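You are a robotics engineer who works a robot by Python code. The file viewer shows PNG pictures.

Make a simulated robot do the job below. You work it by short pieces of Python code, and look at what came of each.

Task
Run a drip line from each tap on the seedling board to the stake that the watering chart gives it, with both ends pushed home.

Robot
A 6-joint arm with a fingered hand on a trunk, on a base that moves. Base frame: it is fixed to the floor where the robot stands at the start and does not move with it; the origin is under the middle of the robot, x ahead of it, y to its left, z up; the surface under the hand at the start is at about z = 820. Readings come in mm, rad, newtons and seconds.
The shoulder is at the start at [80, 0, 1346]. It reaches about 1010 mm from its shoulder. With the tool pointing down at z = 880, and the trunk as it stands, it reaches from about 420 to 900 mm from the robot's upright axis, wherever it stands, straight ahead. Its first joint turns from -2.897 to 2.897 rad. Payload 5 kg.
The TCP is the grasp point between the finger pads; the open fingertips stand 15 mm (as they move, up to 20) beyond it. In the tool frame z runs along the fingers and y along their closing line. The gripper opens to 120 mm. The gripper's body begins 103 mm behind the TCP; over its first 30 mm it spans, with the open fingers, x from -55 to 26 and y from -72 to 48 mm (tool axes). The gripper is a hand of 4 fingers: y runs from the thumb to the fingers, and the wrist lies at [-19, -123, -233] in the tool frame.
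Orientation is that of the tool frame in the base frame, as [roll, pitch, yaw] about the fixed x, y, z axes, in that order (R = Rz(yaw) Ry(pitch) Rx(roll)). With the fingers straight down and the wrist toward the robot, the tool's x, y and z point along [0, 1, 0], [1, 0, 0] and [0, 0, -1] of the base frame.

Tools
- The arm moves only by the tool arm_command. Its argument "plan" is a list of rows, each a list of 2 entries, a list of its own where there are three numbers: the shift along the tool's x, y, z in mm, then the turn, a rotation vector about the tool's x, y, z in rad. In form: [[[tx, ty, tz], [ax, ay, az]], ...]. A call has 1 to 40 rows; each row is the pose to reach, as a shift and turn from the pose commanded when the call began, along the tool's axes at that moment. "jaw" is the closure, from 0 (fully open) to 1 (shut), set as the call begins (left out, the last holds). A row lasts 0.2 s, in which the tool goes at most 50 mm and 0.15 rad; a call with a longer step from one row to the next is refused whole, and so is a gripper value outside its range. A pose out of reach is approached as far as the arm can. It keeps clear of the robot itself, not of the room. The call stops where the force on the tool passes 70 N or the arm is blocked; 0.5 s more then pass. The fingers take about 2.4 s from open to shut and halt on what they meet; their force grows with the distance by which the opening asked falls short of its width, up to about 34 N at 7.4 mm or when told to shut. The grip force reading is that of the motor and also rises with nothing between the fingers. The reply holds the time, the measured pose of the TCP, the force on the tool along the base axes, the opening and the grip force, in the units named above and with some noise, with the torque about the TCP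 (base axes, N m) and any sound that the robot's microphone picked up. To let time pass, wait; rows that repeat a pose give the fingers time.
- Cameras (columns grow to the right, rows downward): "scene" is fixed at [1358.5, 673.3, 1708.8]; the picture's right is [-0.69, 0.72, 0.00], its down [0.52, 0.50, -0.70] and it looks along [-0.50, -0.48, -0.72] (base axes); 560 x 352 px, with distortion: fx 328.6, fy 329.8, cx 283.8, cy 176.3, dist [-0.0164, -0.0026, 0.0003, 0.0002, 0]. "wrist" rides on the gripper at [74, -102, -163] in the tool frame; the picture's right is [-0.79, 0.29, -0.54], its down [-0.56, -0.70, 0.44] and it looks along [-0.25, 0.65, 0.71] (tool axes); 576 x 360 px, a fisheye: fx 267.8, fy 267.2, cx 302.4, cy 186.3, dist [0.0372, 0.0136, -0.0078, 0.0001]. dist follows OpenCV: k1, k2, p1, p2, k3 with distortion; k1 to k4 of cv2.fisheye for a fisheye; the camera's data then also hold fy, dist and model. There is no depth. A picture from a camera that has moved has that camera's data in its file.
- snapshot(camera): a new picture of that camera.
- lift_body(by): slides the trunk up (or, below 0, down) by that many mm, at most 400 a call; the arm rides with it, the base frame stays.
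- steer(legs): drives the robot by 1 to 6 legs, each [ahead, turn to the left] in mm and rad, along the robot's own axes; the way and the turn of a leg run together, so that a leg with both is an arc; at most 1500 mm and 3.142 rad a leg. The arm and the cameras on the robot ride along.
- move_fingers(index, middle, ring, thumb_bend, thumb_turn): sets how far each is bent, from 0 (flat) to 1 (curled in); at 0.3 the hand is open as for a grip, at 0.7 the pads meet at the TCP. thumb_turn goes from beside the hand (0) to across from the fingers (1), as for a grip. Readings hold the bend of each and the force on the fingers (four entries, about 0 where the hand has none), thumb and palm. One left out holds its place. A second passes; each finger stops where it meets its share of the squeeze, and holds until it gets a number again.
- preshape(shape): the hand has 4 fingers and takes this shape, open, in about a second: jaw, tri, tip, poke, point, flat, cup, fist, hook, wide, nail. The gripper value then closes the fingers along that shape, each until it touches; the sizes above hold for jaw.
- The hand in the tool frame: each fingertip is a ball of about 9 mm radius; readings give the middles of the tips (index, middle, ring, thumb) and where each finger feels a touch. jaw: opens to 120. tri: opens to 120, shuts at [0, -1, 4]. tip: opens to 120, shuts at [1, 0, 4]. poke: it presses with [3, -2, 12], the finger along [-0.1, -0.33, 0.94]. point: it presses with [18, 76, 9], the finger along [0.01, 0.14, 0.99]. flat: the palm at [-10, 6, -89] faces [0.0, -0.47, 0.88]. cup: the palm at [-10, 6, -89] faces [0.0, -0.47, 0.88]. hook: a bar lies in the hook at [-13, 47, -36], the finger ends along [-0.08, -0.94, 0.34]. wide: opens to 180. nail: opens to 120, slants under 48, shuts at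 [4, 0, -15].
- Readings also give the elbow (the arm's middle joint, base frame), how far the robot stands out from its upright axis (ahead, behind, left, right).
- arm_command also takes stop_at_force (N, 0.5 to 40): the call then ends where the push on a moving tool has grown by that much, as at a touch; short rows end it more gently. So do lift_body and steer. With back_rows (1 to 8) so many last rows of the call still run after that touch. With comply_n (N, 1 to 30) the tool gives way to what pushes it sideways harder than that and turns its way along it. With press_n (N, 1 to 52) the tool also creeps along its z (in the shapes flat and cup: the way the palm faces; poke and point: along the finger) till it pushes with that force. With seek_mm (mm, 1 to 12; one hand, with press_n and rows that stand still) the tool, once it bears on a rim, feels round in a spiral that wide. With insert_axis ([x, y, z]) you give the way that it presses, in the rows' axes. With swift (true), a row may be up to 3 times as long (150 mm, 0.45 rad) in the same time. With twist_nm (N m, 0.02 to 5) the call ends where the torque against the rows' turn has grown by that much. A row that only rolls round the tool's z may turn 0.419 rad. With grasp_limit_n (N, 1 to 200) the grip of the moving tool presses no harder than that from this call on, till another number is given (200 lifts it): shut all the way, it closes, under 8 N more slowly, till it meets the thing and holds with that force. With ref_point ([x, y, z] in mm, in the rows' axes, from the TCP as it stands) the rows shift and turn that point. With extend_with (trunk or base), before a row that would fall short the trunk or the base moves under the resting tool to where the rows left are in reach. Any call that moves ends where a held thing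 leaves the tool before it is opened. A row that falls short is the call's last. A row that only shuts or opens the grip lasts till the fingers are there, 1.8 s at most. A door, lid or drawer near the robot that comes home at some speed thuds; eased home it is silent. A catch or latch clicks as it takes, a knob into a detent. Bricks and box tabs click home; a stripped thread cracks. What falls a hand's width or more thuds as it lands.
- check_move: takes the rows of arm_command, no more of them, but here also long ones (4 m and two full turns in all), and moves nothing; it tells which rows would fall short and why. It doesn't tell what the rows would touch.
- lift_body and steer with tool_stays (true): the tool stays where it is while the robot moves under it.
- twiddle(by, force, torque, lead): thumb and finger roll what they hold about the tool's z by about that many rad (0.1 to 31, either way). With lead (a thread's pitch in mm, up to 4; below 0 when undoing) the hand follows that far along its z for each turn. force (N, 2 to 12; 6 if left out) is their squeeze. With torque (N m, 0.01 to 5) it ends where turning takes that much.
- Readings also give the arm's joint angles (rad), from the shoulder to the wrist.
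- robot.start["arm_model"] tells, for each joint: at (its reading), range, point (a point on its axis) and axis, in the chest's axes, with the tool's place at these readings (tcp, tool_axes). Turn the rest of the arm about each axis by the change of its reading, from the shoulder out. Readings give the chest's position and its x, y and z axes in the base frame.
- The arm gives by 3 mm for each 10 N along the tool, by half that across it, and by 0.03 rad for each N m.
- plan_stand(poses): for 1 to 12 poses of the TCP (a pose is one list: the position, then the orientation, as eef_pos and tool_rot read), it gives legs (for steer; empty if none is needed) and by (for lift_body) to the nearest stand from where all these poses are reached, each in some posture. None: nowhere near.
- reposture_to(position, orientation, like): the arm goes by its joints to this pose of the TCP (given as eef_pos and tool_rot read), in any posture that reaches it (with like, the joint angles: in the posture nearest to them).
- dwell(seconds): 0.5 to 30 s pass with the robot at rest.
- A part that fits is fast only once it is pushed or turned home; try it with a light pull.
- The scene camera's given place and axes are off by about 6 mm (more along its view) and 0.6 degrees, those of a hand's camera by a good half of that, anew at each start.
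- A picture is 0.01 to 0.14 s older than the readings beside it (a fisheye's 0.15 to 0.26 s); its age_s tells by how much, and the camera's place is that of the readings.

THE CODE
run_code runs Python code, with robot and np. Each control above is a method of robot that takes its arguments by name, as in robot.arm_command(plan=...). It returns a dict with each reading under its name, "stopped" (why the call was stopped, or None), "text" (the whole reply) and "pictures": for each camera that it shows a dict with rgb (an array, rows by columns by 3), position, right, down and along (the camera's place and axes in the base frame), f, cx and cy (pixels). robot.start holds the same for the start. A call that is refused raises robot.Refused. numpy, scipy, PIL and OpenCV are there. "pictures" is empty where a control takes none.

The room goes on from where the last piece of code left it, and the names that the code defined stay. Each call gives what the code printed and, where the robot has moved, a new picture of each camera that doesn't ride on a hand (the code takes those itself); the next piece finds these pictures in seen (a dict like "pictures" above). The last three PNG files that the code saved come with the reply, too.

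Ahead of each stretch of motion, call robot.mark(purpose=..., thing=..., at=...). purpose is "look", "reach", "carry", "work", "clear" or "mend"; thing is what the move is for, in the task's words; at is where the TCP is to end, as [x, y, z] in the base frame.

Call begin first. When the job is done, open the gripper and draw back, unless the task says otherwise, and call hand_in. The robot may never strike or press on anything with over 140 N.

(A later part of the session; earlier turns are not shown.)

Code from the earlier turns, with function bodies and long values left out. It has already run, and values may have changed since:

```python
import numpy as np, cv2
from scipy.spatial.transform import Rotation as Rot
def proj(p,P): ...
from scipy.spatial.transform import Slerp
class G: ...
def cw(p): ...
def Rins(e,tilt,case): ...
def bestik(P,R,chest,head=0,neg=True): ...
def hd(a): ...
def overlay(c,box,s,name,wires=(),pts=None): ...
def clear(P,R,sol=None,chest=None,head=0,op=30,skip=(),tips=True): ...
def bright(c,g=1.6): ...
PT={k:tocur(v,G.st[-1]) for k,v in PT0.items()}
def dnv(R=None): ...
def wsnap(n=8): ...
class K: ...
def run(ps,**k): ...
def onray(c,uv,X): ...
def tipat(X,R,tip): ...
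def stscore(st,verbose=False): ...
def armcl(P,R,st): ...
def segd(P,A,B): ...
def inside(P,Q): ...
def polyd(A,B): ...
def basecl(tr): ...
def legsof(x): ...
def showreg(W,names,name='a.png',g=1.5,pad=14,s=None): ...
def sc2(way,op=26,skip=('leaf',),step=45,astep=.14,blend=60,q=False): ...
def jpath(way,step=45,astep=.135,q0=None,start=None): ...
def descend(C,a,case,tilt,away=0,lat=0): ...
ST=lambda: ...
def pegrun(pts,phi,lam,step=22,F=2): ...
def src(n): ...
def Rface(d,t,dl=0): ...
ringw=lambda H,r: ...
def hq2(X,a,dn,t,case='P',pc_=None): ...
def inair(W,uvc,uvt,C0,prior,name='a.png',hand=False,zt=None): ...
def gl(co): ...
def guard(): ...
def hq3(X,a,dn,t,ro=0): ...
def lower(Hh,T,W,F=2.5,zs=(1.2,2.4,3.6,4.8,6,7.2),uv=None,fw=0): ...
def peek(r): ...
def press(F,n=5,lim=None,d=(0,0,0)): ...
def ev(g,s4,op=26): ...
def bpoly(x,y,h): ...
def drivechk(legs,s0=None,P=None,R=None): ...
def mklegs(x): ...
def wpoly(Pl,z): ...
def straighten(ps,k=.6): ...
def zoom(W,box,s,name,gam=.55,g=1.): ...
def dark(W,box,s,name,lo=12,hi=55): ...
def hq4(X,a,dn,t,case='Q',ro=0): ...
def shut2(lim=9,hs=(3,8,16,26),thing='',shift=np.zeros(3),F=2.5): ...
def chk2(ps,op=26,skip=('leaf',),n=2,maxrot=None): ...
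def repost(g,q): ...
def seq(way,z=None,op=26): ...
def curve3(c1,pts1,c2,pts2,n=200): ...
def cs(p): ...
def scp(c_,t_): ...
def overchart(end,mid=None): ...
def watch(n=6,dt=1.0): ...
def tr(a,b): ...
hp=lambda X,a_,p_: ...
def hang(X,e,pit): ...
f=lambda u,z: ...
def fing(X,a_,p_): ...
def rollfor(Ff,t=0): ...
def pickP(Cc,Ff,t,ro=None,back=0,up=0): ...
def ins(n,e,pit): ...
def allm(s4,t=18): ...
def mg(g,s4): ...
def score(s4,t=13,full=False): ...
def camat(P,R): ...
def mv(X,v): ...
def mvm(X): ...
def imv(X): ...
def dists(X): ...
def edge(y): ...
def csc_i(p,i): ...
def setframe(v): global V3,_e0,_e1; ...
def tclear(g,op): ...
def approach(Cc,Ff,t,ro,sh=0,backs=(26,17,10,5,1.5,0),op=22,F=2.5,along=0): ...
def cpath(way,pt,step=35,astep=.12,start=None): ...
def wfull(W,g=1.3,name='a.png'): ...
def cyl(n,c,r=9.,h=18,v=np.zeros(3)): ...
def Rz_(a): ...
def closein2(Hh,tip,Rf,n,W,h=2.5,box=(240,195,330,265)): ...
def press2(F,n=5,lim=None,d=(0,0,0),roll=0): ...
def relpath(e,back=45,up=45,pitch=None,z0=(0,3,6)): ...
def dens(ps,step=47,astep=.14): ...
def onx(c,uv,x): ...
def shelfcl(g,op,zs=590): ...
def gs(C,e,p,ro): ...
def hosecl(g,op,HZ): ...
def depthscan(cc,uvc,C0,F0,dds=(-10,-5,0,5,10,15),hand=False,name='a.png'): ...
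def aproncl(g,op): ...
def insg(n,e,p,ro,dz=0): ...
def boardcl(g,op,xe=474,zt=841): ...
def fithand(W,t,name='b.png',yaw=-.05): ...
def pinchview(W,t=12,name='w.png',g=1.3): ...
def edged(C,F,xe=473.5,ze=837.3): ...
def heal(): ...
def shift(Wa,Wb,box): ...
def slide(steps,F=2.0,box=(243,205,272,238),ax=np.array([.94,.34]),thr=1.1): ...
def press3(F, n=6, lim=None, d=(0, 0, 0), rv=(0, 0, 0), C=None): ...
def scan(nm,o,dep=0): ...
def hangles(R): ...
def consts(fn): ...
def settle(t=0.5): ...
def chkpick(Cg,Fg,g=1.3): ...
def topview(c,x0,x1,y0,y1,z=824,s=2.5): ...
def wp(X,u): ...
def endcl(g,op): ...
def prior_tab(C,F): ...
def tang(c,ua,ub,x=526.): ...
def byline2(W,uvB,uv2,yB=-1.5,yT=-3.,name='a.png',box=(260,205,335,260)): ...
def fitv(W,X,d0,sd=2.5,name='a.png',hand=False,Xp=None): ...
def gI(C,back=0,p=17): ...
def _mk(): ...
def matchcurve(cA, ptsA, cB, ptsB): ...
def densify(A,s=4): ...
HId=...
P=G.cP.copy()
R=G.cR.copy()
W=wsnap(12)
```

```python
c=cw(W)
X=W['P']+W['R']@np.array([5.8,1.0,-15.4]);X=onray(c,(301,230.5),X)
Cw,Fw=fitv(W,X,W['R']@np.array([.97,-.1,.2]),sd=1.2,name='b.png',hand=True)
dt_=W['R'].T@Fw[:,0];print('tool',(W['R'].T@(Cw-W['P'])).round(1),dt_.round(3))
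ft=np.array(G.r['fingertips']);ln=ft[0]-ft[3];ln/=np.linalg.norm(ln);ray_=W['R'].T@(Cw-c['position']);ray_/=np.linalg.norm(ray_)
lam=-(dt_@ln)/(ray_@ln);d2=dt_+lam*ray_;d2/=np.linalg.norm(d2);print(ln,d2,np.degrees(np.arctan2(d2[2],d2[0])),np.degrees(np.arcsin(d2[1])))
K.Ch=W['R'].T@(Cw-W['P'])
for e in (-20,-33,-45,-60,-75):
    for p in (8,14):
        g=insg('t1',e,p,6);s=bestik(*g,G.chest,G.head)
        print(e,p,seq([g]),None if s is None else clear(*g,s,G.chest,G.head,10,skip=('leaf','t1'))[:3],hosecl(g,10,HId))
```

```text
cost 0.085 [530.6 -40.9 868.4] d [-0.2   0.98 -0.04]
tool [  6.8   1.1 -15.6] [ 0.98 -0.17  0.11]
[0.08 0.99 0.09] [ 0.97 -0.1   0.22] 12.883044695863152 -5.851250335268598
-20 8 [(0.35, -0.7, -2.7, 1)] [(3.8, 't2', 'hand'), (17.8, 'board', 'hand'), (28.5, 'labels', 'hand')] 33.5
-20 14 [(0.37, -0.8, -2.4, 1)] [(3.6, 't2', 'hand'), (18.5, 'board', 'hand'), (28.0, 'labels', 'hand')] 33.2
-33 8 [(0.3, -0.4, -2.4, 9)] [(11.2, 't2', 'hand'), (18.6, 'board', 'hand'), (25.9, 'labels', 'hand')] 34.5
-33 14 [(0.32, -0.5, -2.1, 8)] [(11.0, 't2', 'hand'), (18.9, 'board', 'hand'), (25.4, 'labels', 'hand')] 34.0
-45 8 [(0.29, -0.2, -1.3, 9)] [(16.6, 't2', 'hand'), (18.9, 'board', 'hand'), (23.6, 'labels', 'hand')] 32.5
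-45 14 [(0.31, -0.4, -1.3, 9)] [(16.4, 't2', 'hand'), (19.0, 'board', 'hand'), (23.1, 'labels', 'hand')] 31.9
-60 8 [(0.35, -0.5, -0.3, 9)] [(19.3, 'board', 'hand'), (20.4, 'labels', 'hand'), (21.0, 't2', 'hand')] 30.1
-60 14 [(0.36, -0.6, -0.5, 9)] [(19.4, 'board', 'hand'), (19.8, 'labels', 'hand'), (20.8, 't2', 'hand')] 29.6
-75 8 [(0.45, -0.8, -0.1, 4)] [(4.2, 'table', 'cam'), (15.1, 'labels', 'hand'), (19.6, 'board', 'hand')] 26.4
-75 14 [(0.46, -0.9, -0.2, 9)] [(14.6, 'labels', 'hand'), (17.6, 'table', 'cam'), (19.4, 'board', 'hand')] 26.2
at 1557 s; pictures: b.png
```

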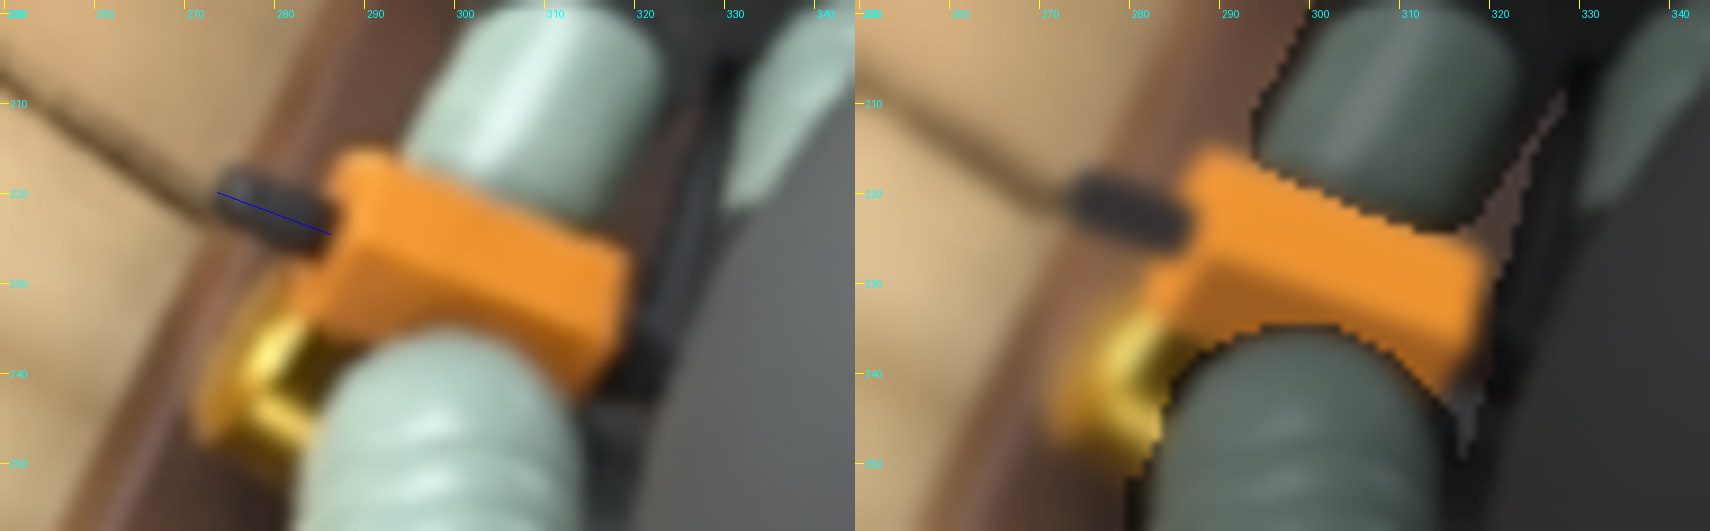

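```python
dt_=d2.copy();K.Ch=np.array([6.3,1.0,-15.5]);K.tip=K.Ch+21*dt_
vt=np.array([.5,-.9,-.3]);HT=PT['t1']+vt
Rt=Rins(-60,12,'P')@Rz_(6.5);print(Rt@dt_)
R=G.cR.copy();X0=G.cP+R@K.Ch;sl=Slerp([0,1],Rot.from_matrix([R,Rt]))
gT=tipat(HT+[0,0,18],Rt,K.tip);X1=gT[0]+Rt@K.Ch
def wq(X,u): Ri=sl(u).as_matrix();return (np.array(X,float)-Ri@K.Ch,Ri)
ps=[wq(X0+[0,0,3],0),wq(X0+[0,0,10],.01)]
ps+=cpath([wq(X0+[0,-1,28],.1),wq([528,-58,922],.55),gT],K.Ch,step=25,astep=.12,start=ps[-1])
ok=chk2(ps,10,skip=('leaf','board'),n=5)
print([(p[0]+p[1]@K.tip).round(0).tolist() for p in ps]);print([min(endcl(g,10)) for g in ps])
s=bestik(*insg('t1',-60,12,6.5),G.chest,G.head);print(clear(*insg('t1',-60,12,6.5),s,G.chest,G.head,10,skip=('leaf','t1'))[:7])
if ok:
    robot.mark(purpose='carry',thing="last line's other plug to tap 1",at=insg('t1',-60,12,6.5)[0].round().tolist())
    r=run(ps+[ps[-1]]*2,jaw=1.0,grasp_limit_n=15);W=wsnap(12);K.W=W;c=cw(W);wfull(W,1.2,'a.png')
    T=W['P']+W['R']@K.tip
    overlay(cw(bright(W,1.4)),(215,180,330,260),9,'w.png',[cyl('t1',c,r=8,h=16,v=vt),np.array([[T,W['P']+W['R']@K.Ch]]),np.array([[T,T-[0,0,18]]])]);print(T.round(1),HT.round(1))
```

```text
[ 0.01 -0.01 -1.  ]
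turn 1.47 net 1.47 way 102 q7 -0.58..-0.19
rows 17 marg 0.36 maxdq 0.10 [(0.5, 'labels', 'hand', 0), (7.9, 't1', 'hand', 0), (10.1, 'pots', 'hand', 0), (22.2, 'yellow', 'hand', 0), (24.8, 't2', 'hand', 16)] ok
[[526.0, -21.0, 868.0], [526.0, -21.0, 875.0], [526.0, -22.0, 881.0], [526.0, -24.0, 893.0], [525.0, -26.0, 901.0], [525.0, -29.0, 905.0], [525.0, -32.0, 907.0], [525.0, -37.0, 907.0], [525.0, -41.0, 906.0], [525.0, -47.0, 905.0], [525.0, -53.0, 903.0], [525.0, -59.0, 902.0], [526.0, -66.0, 901.0], [526.0, -73.0, 900.0], [526.0, -80.0, 899.0], [527.0, -85.0, 899.0], [527.0, -87.0, 899.0]]
[0.2, 5.7, 12.4, 25.1, 34.6, 41.1, 45.0, 46.9, 47.7, 47.8, 47.8, 47.8, 47.8, 47.8, 47.9, 38.5, 32.2]
[(18.7, 'board', 'hand'), (20.1, 'labels', 'hand'), (21.1, 't2', 'hand'), (34.8, 'table', 'cam'), (37.0, 'pots', 'hand'), (51.5, 'yellow', 'hand'), (64.5, 't3', 'hand')]
t 1560.5 P [535.5, -100.4, 923.1] F [-0.5, 0.7, -0.2] w 8.6 ff 13.0 12.9 ['mean force: [0.32, 0.0, -0.02]', 'touch: [[5.2, 8.0, -14.5], -, -, [3.8, -6.1, -17.0]]'] 
[527.5 -88.2 899.7] [526.9 -87.  880.7]
at 1561 s; pictures: scene, a.png, w.png
```

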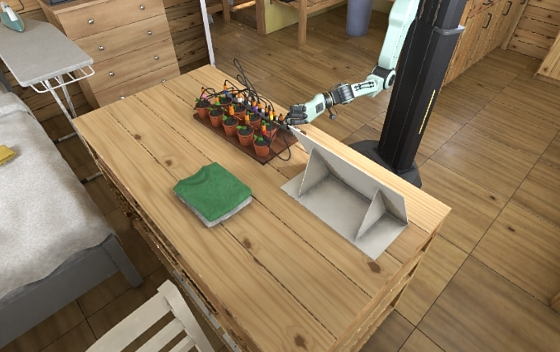

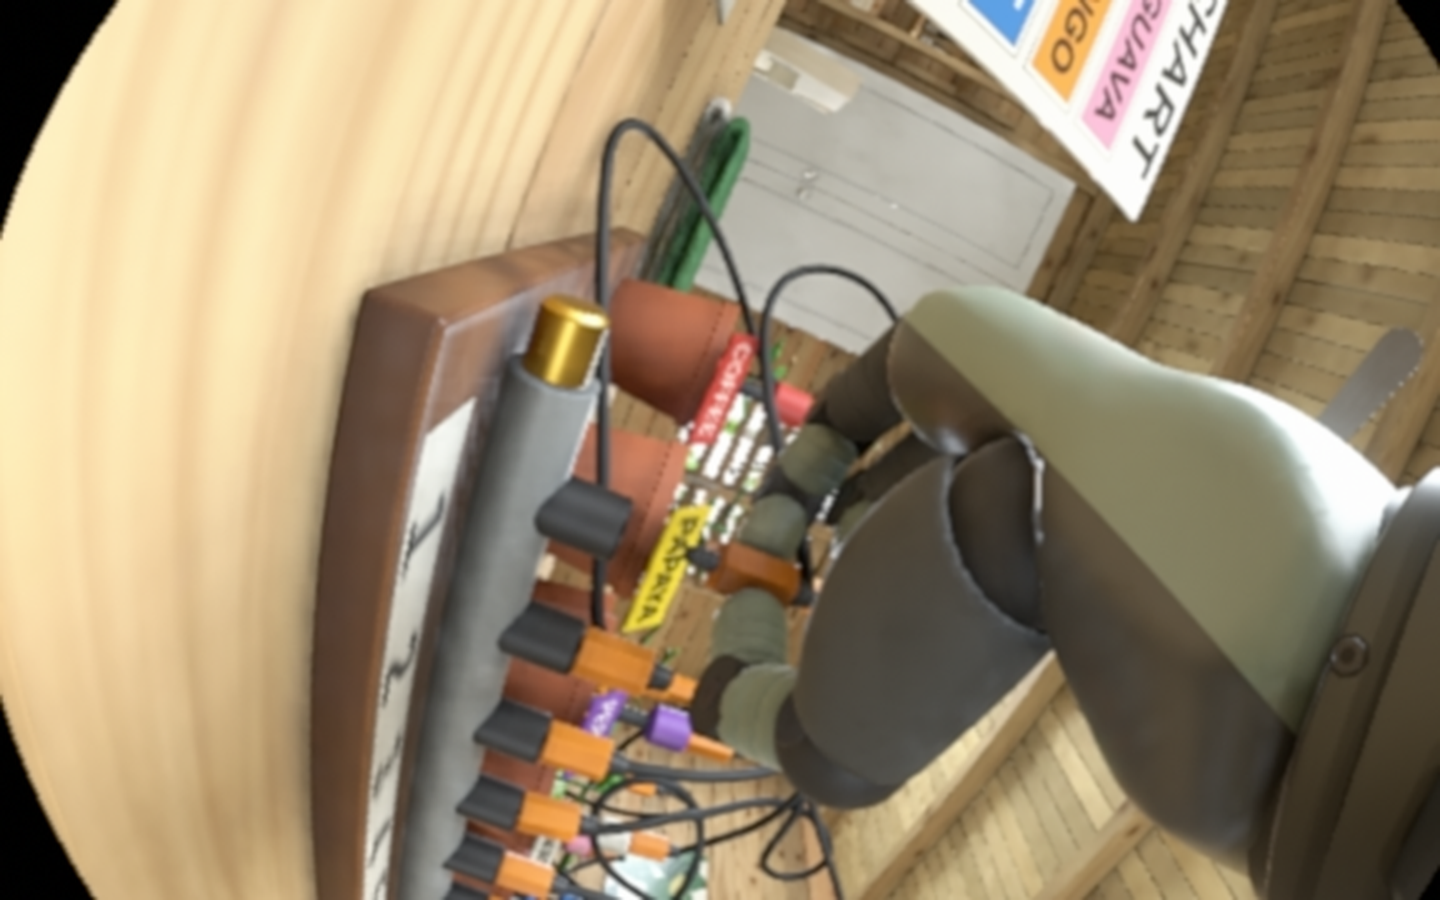

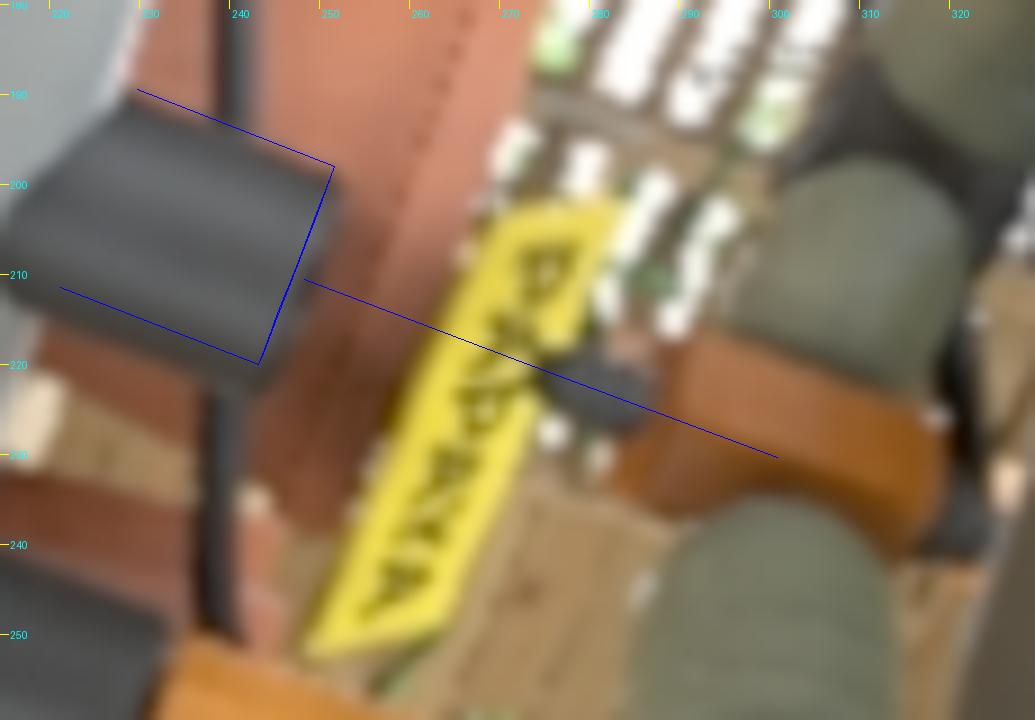

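```python
H1=onray(c,(248.3,211.3),HT);print(H1,(H1-T))
v=H1-np.array(c['position']);v[2]=0;v/=np.linalg.norm(v);lat=np.cross([0,0,1.],v)
dl=(H1-T)@lat;dz=(T-H1)[2]-2.8;print(dl,(H1-T)@v,dz)
P=G.cP.copy();R=G.cR.copy()
ps=[(P+lat*dl*u-[0,0,dz*u],R) for u in (.25,.55,.8,1,1,1)]
robot.mark(purpose='work',thing='plug into tap 1',at=(ps[-1][0]-[0,0,12]).round().tolist())
r=run(ps,stop_at_force=3)
W=wsnap(12);K.W=W;c=cw(W);T=W['P']+W['R']@K.tip
overlay(cw(bright(W,1.7)),(235,190,330,260),11,'w.png',[cyl('t1',c,r=9,h=16,v=H1-PT['t1']),np.array([[T,W['P']+W['R']@K.Ch]])]);print(T.round(1),H1.round(1),proj(c,T),proj(c,H1))
```

```text
[526.23 -88.03 881.79] [ -1.28   0.21 -17.87]
-0.4542663095517781 -1.215232503079296 15.06575118516339
t 1562.0 P [533.6, -101.3, 905.9] F [-0.4, -0.2, 0.1] w 8.6 ff 13.0 12.9 ['mean force: [0.0, -0.04, -0.16]', 'touch: [[5.0, 8.3, -14.7], -, -, [4.1, -5.9, -17.2]]'] 
[528.8 -87.  883.8] [526.2 -88.  881.8] [272.85 219.94] [269.21 221.98]
at 1562 s; pictures: scene, w.png
```

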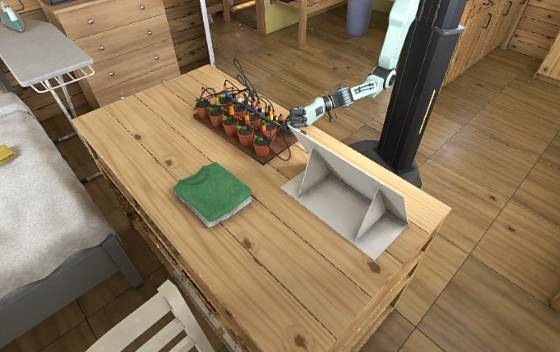

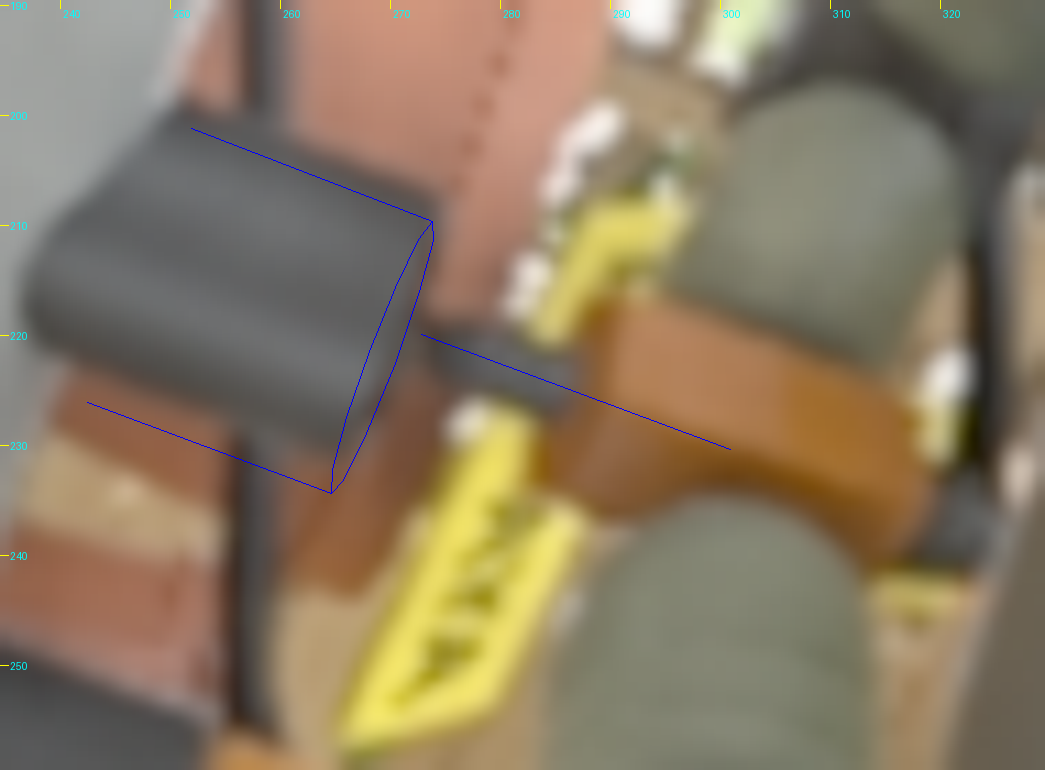

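```python
H1=onray(c,(270.3,219.0),HT);T1=onray(c,(273.4,220.5),T)
W=lower(H1,T1,W,fw=0.5)
print(G.r['text'][:420])
```

```text
lat 0.2 fwd -1.7
t 1563.4 P [534.5, -102.9, 904.2] F [0.9, 0.1, 0.8] w 8.6 ff 13.2 13.0 ['touch: [[5.2, 7.9, -15.0], -, -, [2.4, -6.3, -17.5]]'] stopped in row 5: the force on the tool changed by as much as was aske
depth 0.8 [[5.2, 7.9, -15.0], None, None, [2.4, -6.3, -17.5]]
time_s: 1563.4
eef_pos: [534.5, -102.9, 904.2]
tool_rot: [2.664, 1.329, 1.604]
ft_force: [0.9, 0.1, 0.8]
torque: [0.03, -0.02, 0.01]
grip_width: 8.6
gripper_force: 15.1
shape: nail
bend: [0.74, 1.0, 1.0, 0.48, 1.0]
finger forces: [13.2, 0.0, 0.0, 0.0, 13.0, 0.0]
fingertips: [[5.4, 13.6, -14.3], [-11.3, -2.5, -69.0], [-33.6, -5.5, -77.6], [2.3, -13.7, -17.0]]
touch: [[5.2, 7.9, -15.0], -, -, [2.4, -6.3, -17.5]]
joint
at 1563 s; pictures: scene, w.png
```

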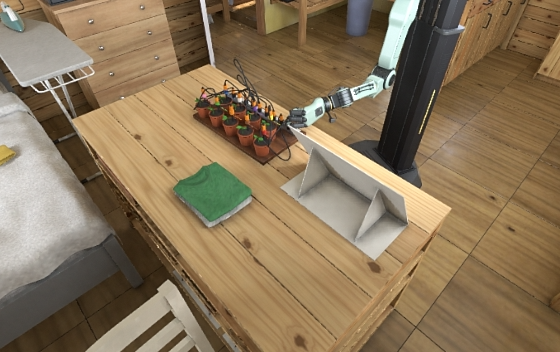

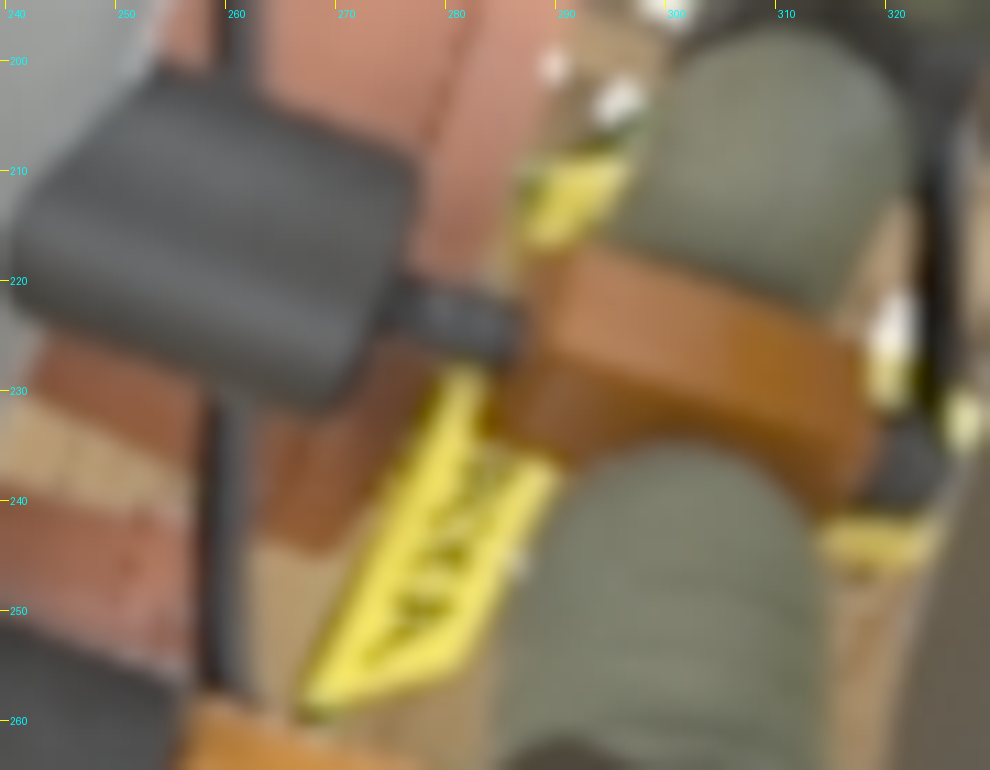

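```python
W=press3(3,6,None)
print(G.r['text'][:480])
```

```text
t 1564.8 P [534.2, -102.6, 904.5] F [-0.1, -0.3, 2.8] w 8.6 ff 13.0 12.9 ['mean force: [0.65, -0.3, 2.33]', 'touch: [[5.0, 7.9, -14.9], -, -, [3.1, -5.3, -16.8]]'] 
depth 0.4 [[5.0, 7.9, -14.9], None, None, [3.1, -5.3, -16.8]]
time_s: 1564.8
eef_pos: [534.2, -102.6, 904.5]
tool_rot: [2.664, 1.329, 1.604]
ft_force: [-0.1, -0.3, 2.8]
mean force: [0.65, -0.3, 2.33]
torque: [0.02, 0.0, -0.02]
grip_width: 8.6
gripper_force: 14.7
shape: nail
bend: [0.74, 1.0, 1.0, 0.48, 1.0]
finger forces: [13.0, 0.0, 0.0, 0.1, 12.9, 0.1]
fingertips: [[5.4, 13.6, -14.3], [-11.3, -2.5, -69.0], [-33.6, -5.5, -77.6], [2.3, -13.7, -17.0]]
touch: [[5.0, 7.9, -14.9], -, -, [3.1, -5.3, -16.8]]
joint angles: [-0.436, 0.089, 0.0,
at 1565 s; pictures: scene, w.png
```

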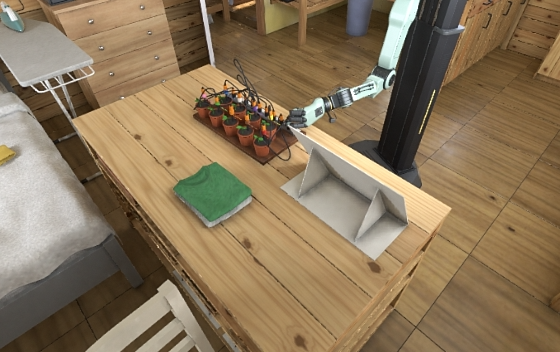

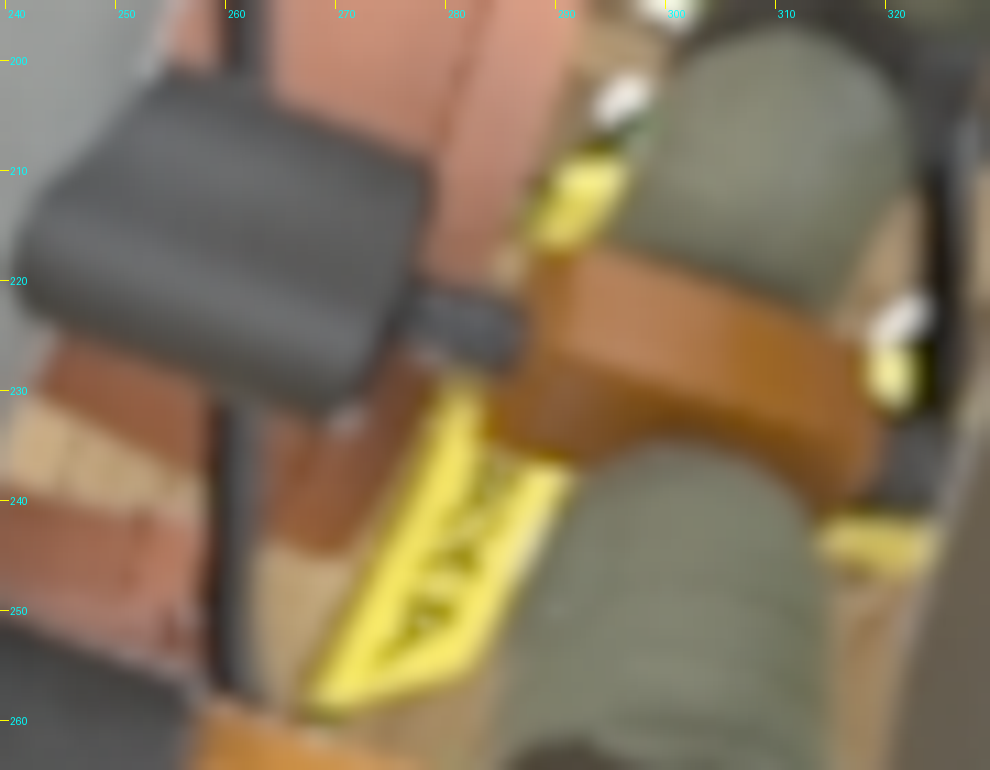

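```python
W=press3(4,7,None,d=K.v*1.7)
print(G.r['text'][:480])
```

```text
t 1566.5 P [536.9, -102.5, 902.8] F [1.4, -0.7, 3.5] w 8.7 ff 13.0 12.8 ['mean force: [1.01, -0.51, 3.43]', 'touch: [[4.7, 7.8, -14.7], -, -, [2.8, -5.5, -17.3]]'] 
depth 2.3 [[4.7, 7.8, -14.7], None, None, [2.8, -5.5, -17.3]]
time_s: 1566.5
eef_pos: [536.9, -102.5, 902.8]
tool_rot: [2.664, 1.329, 1.604]
ft_force: [1.4, -0.7, 3.5]
mean force: [1.01, -0.51, 3.43]
torque: [0.05, 0.0, -0.03]
grip_width: 8.7
gripper_force: 15.3
shape: nail
bend: [0.74, 1.0, 1.0, 0.48, 1.0]
finger forces: [13.0, 0.0, 0.0, 0.0, 12.8, 0.1]
fingertips: [[5.4, 13.6, -14.3], [-11.3, -2.5, -69.0], [-33.6, -5.5, -77.6], [2.3, -13.7, -17.0]]
touch: [[4.7, 7.8, -14.7], -, -, [2.8, -5.5, -17.3]]
joint angles: [-0.436, 0.091, 0.0,
at 1566 s; pictures: scene, w.png
```

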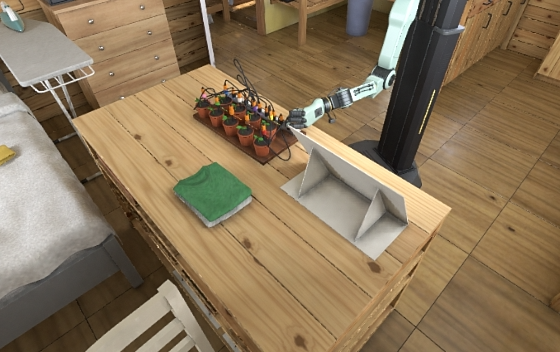

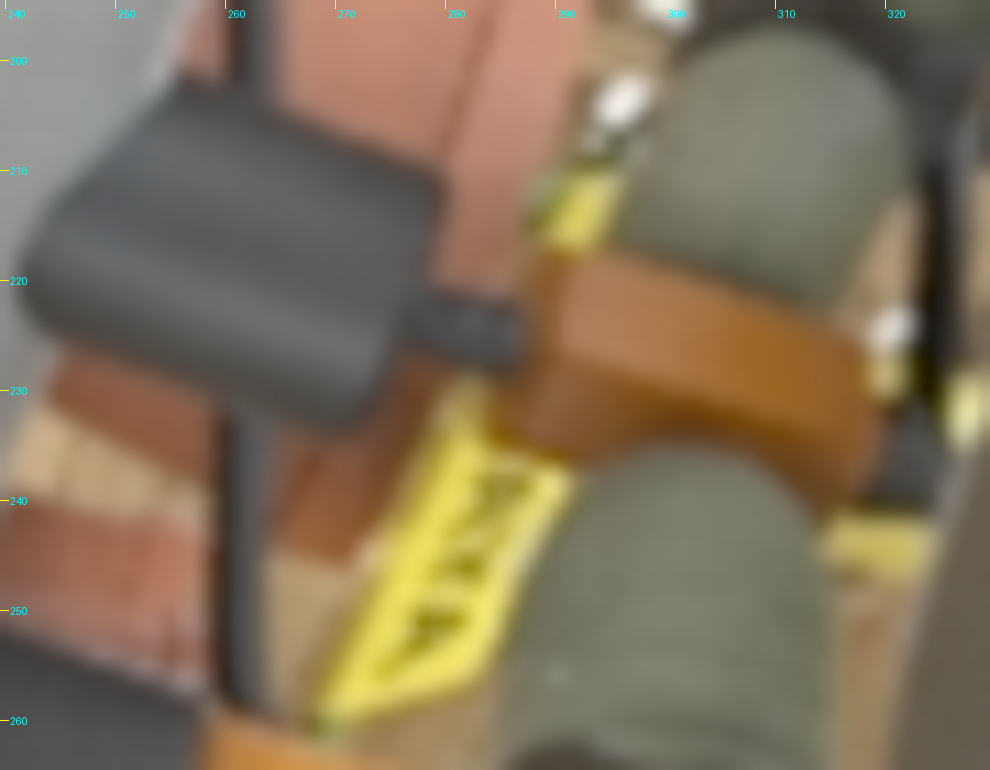

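```python
W=press3(7,7,17,d=K.v*1.0+hd(-60)*1.1)
print(G.r['text'][:480])
```

```text
t 1568.0 P [537.3, -103.7, 899.9] F [-0.5, 0.0, 6.4] w 8.6 ff 14.8 15.8 ['mean force: [-0.76, 0.25, 6.69]', 'touch: [[4.6, 8.1, -14.7], -, -, [3.3, -5.7, -17.8]]'] 
depth 4.8 [[4.6, 8.1, -14.7], None, None, [3.3, -5.7, -17.8]]
time_s: 1568.0
eef_pos: [537.3, -103.7, 899.9]
tool_rot: [2.657, 1.329, 1.602]
ft_force: [-0.5, 0.0, 6.4]
mean force: [-0.76, 0.25, 6.69]
torque: [0.1, 0.08, 0.0]
grip_width: 8.6
gripper_force: 17.0
shape: nail
bend: [0.74, 1.0, 1.0, 0.48, 1.0]
finger forces: [14.8, 0.0, 0.1, 0.1, 15.8, 0.1]
fingertips: [[5.3, 14.2, -14.7], [-11.3, -2.5, -69.0], [-33.6, -5.5, -77.6], [0.6, -12.6, -17.5]]
touch: [[4.6, 8.1, -14.7], -, -, [3.3, -5.7, -17.8]]
joint angles: [-0.431, 0.093, 0.0, 1
at 1568 s; pictures: scene, w.png
```

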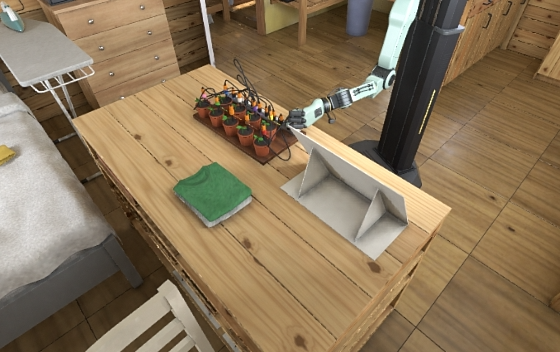

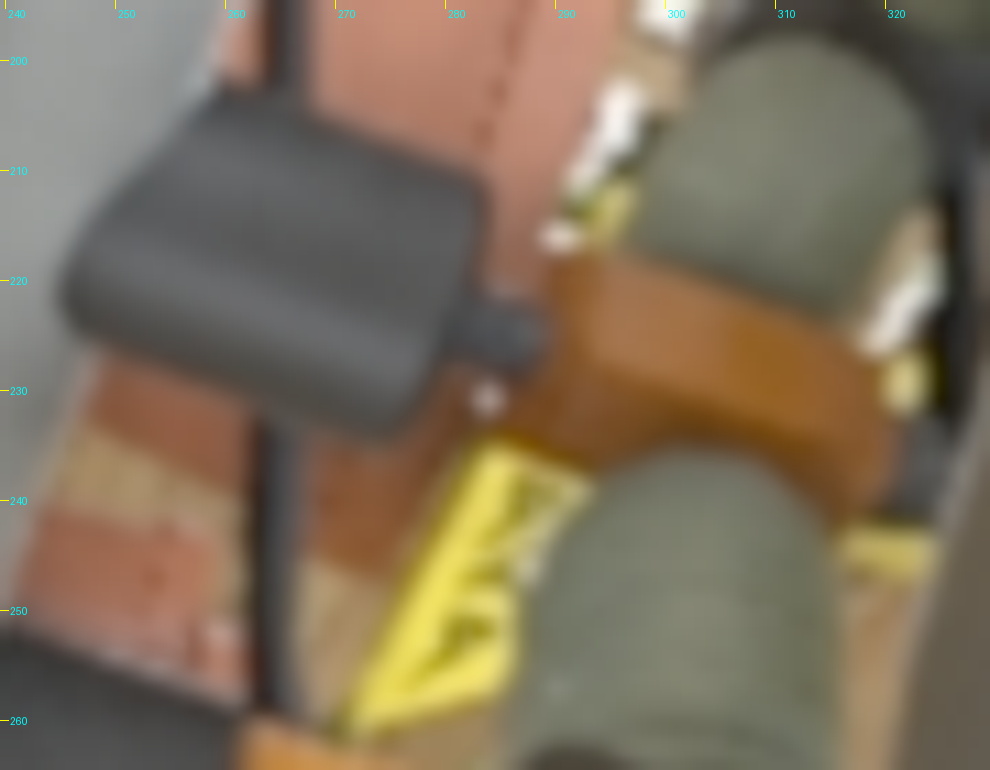

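```python
W=press2(13,7,18,d=-K.v*0.3,roll=2.0)
print(G.r['text'][:480])
```

```text
t 1569.6 P [537.2, -103.3, 899.0] F [-0.7, -0.5, 12.0] w 8.3 ff 14.0 17.2 ['mean force: [-1.32, -0.94, 12.13]', 'touch: [[3.3, 8.0, -14.6], -, -, [1.9, -5.8, -17.0]]'] 
depth 6.1 [[3.3, 8.0, -14.6], None, None, [1.9, -5.8, -17.0]]
time_s: 1569.6
eef_pos: [537.2, -103.3, 899.0]
tool_rot: [2.528, 1.306, 1.471]
ft_force: [-0.7, -0.5, 12.0]
mean force: [-1.32, -0.94, 12.13]
torque: [0.17, 0.13, 0.07]
grip_width: 8.3
gripper_force: 17.8
shape: nail
bend: [0.74, 1.0, 1.0, 0.48, 1.0]
finger forces: [14.0, 0.0, 0.0, 0.0, 17.2, 0.1]
fingertips: [[5.3, 14.2, -14.7], [-11.3, -2.5, -69.0], [-33.6, -5.5, -77.6], [-0.2, -13.0, -17.9]]
touch: [[3.3, 8.0, -14.6], -, -, [1.9, -5.8, -17.0]]
joint angles: [-0.433, 0.089,
at 1570 s; pictures: scene, w.png
```

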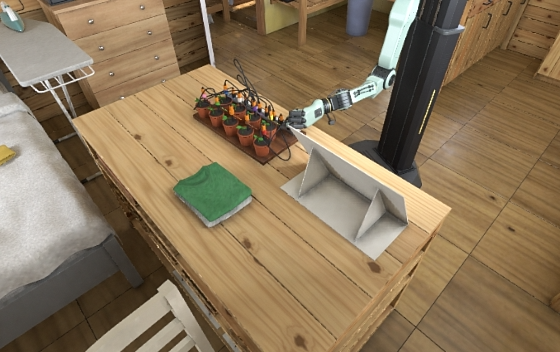

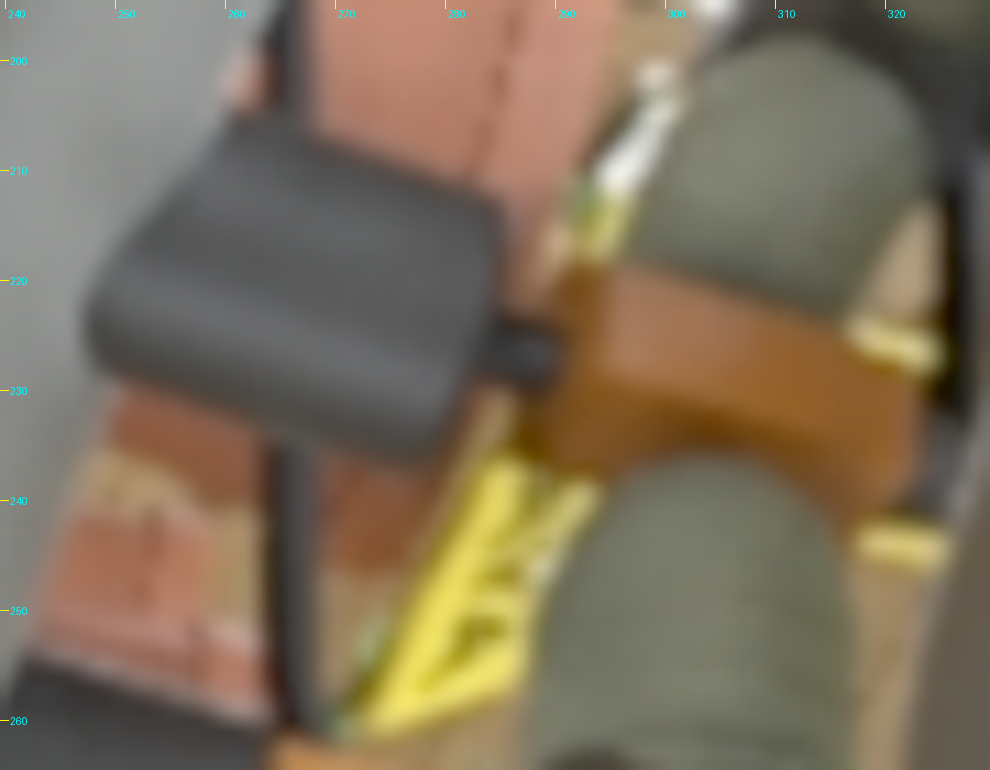

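```python
W=press3(19,7,19,d=np.array([-.9,-.45,0]),rv=-np.cross([0,0,1.],K.v)*2)
print(G.r['text'][:480])
```

```text
t 1571.4 P [536.4, -104.5, 892.1] F [-0.9, -1.9, 16.1] w 8.4 ff 15.4 18.4 ['mean force: [-0.66, -1.76, 16.46]', 'touch: [[6.2, 7.3, -15.4], -, -, [1.7, -5.8, -16.7]]'] 
depth 12.5 [[6.2, 7.3, -15.4], None, None, [1.7, -5.8, -16.7]]
time_s: 1571.4
eef_pos: [536.4, -104.5, 892.1]
tool_rot: [2.405, 1.319, 1.349]
ft_force: [-0.9, -1.9, 16.1]
mean force: [-0.66, -1.76, 16.46]
torque: [0.19, 0.14, 0.05]
grip_width: 8.4
gripper_force: 18.7
shape: nail
bend: [0.74, 1.0, 1.0, 0.48, 1.0]
finger forces: [15.4, 0.0, 0.1, 0.0, 18.4, 0.1]
fingertips: [[5.8, 13.3, -14.9], [-11.3, -2.5, -69.0], [-33.6, -5.5, -77.6], [0.0, -12.3, -18.3]]
touch: [[6.2, 7.3, -15.4], -, -, [1.7, -5.8, -16.7]]
joint angles: [-0.435, 0.082,
at 1571 s; pictures: scene, w.png
```

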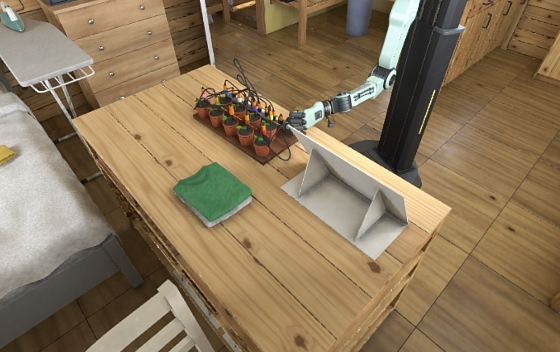

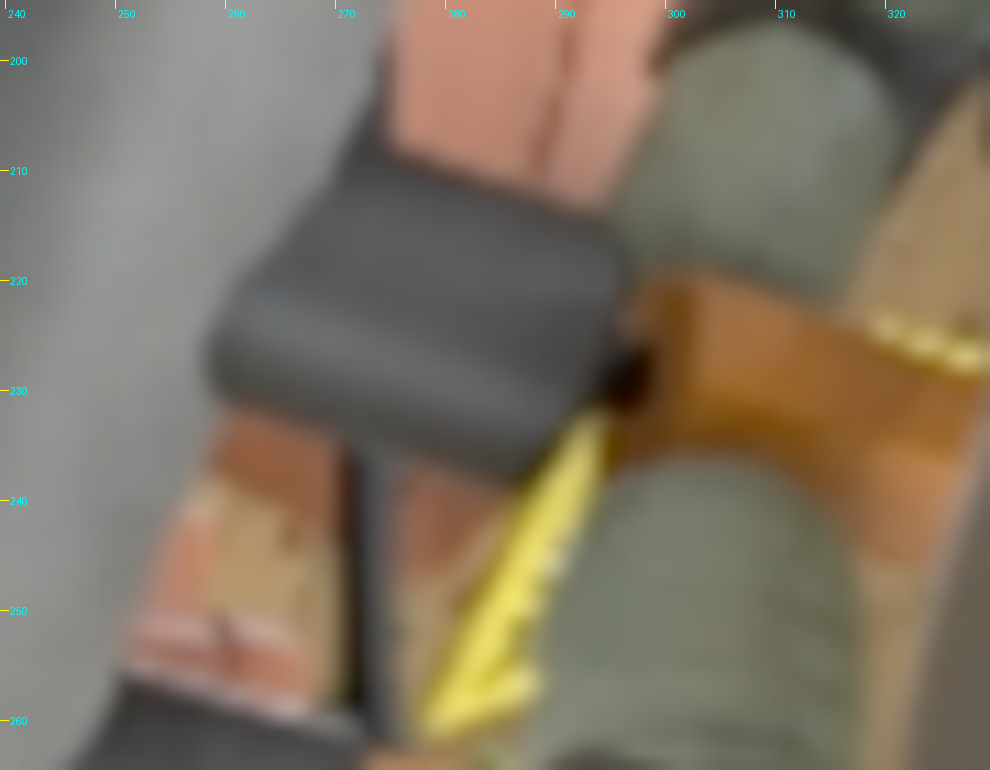

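```python
robot.mark(purpose='mend',thing='plug in tap 1: take a higher grip after the fingers slid',at=(G.P+[0,0,9]).round().tolist())
W=press3(1.5,5,None,d=(-.2,-.5,0))
R=G.cR.copy();P=G.cP.copy()
r=run([(P,R)]*2+[(P+[0,0,3],R),(P+[0,0,7],R),(P+[0,0,7],R)],jaw=1-14.5/120)
W=peek(r);print(r['text'][:560]);pinchview(W,10,'a.png',1.6)
```

```text
t 1572.9 P [535.2, -105.2, 894.7] F [-2.7, 1.2, 1.1] w 8.4 ff 16.6 18.9 ['mean force: [-2.29, 0.16, 2.68]', 'touch: [[6.3, 8.2, -15.2], -, -, [4.0, -6.7, -17.2]]'] 
depth 10.2 [[6.3, 8.2, -15.2], None, None, [4.0, -6.7, -17.2]]
t 1575.0 P [535.1, -104.5, 902.0] F [0.5, -0.1, 0.8] w 13.4 ff 0.0 0.0 [] 
depth 3.0 None
time_s: 1575.0
eef_pos: [535.1, -104.5, 902.0]
tool_rot: [2.391, 1.322, 1.336]
ft_force: [0.5, -0.1, 0.8]
torque: [0.0, 0.04, -0.03]
grip_width: 13.4
gripper_force: 0.1
shape: nail
bend: [0.73, 1.0, 1.0, 0.48, 1.0]
finger forces: [0.0, 0.1, 0.1, 0.1, 0.0, 0.0]
fingertips: [[7.2, 16.1, -14.0], [-10.5, -4.4, -66.9], [-33.1, -6.5, -76.5], [1.5, -18.0, -16.9]]
joint angles: [-0.433, 0.082, 0.0, 1.676, -1.091, -0.476, -0.267]
elbow: [-27.7, 21.4, 915.7]
joints allow a turn about the tool's z of: [0.0, 0.0]
trunk travel left (down, up): [-599.0, 241.0]
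robot x
at 1575 s; pictures: scene, w.png, a.png
```

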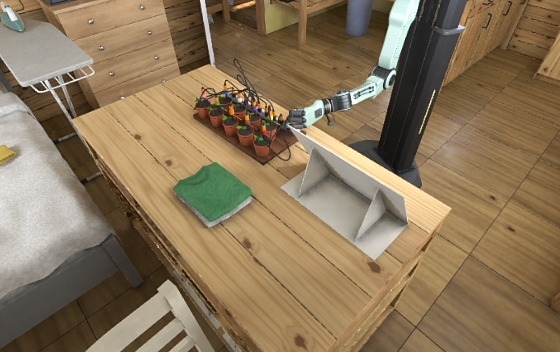

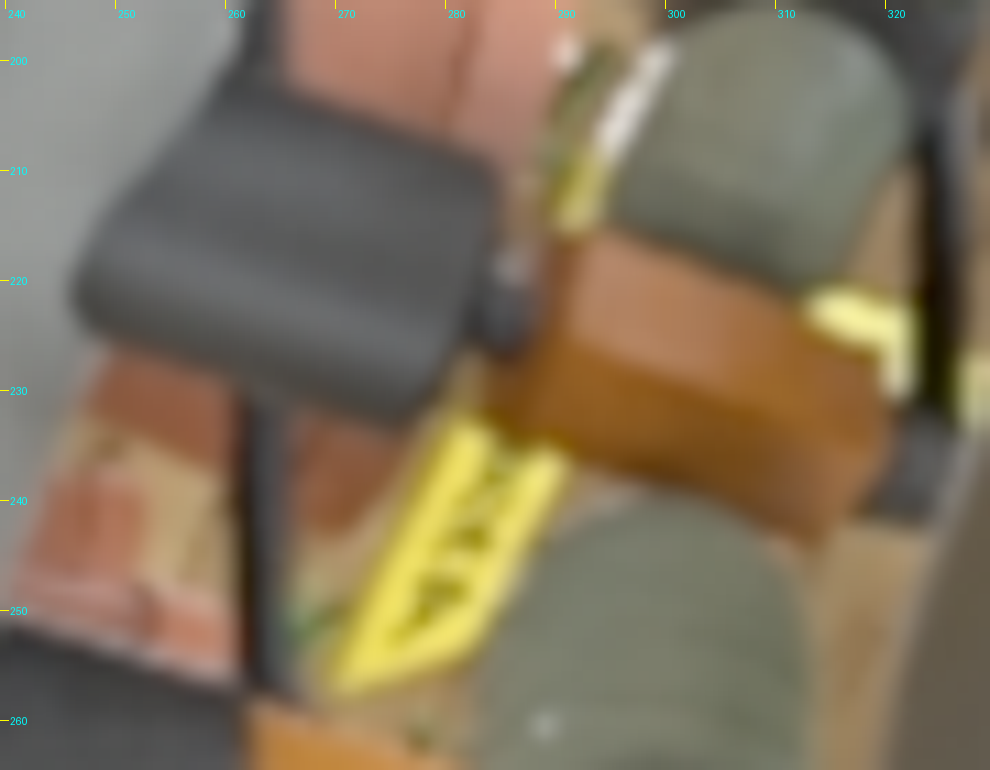

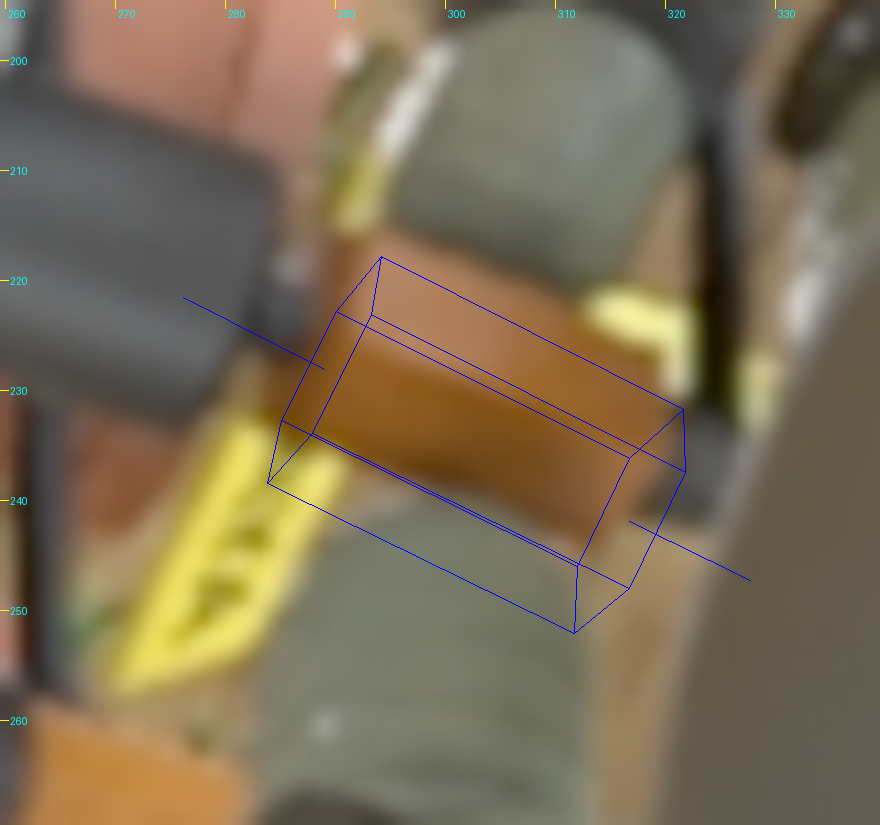

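```python
R=G.cR.copy();y=R[:,1].copy();y[2]=0;y/=np.linalg.norm(y);zz=R[:,2].copy();zz[2]=0;zz/=np.linalg.norm(zz)
P=G.cP+y*1.3-zz*1.0+[0,0,1.5]
robot.mark(purpose='work',thing='plug into tap 1',at=(P-[0,0,7]).round().tolist())
r=run([(P,R)]*2)
r=run([(P,R)]*4,jaw=1.0,grasp_limit_n=19)
K.Ch=np.array([3.8,.7,-16.3])
W=press3(9,6,None)
print(G.r['text'][:560])
```

```text
t 1575.6 P [536.5, -104.8, 903.4] F [-0.1, -0.7, 0.0] w 14.1 ff 0.1 0.5 ['touch: [-, -, -, [4.1, -7.4, -16.9]]'] 
t 1577.3 P [536.5, -105.0, 903.2] F [-0.2, -0.2, 0.3] w 7.8 ff 18.2 18.3 ['mean force: [0.1, -0.15, 0.92]', 'touch: [[3.3, 6.8, -15.2], -, -, [3.3, -5.9, -17.0]]'] 
t 1578.7 P [535.7, -104.1, 902.1] F [-0.3, -0.2, 9.3] w 7.4 ff 16.9 17.7 ['mean force: [0.45, -0.93, 7.52]', 'touch: [[3.8, 6.1, -14.3], -, -, [2.2, -6.4, -17.1]]'] 
depth 3.2 [[3.8, 6.1, -14.3], None, None, [2.2, -6.4, -17.1]]
time_s: 1578.7
eef_pos: [535.7, -104.1, 902.1]
tool_rot: [2.384, 1.321, 1.328]
ft_force: [-0.3, -0.2, 9.3]
mean force: [0.45, -0.93, 7.52]
torque: [0.15, 0.06, -0.02]
grip_width: 7.4
gripper_force: 19.3
shape: nail
bend: [0.74, 1.0, 1.0, 0.48, 1.0]
finger forces: [16.9, 0.1, 0.0, 0.0, 17.7, 0.0]
fingertips: [[4.3, 13.0, -14.5], [-10.8, -2.7, -69.5], [-33.2, -5.7, -78.2], [1.3, -13.0, -16.7]]
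touch: [[3.8, 6.1, -14.3], -, -, [2.2, -6.4, -17.1]]
joint angles: [-0.436, 0.086, 0.0, 1.669, -1.103, -0.476, -0.253]
elbow: [-27.2, 25.9, 917.1]
joints allow a tur
at 1579 s; pictures: scene, w.png
```

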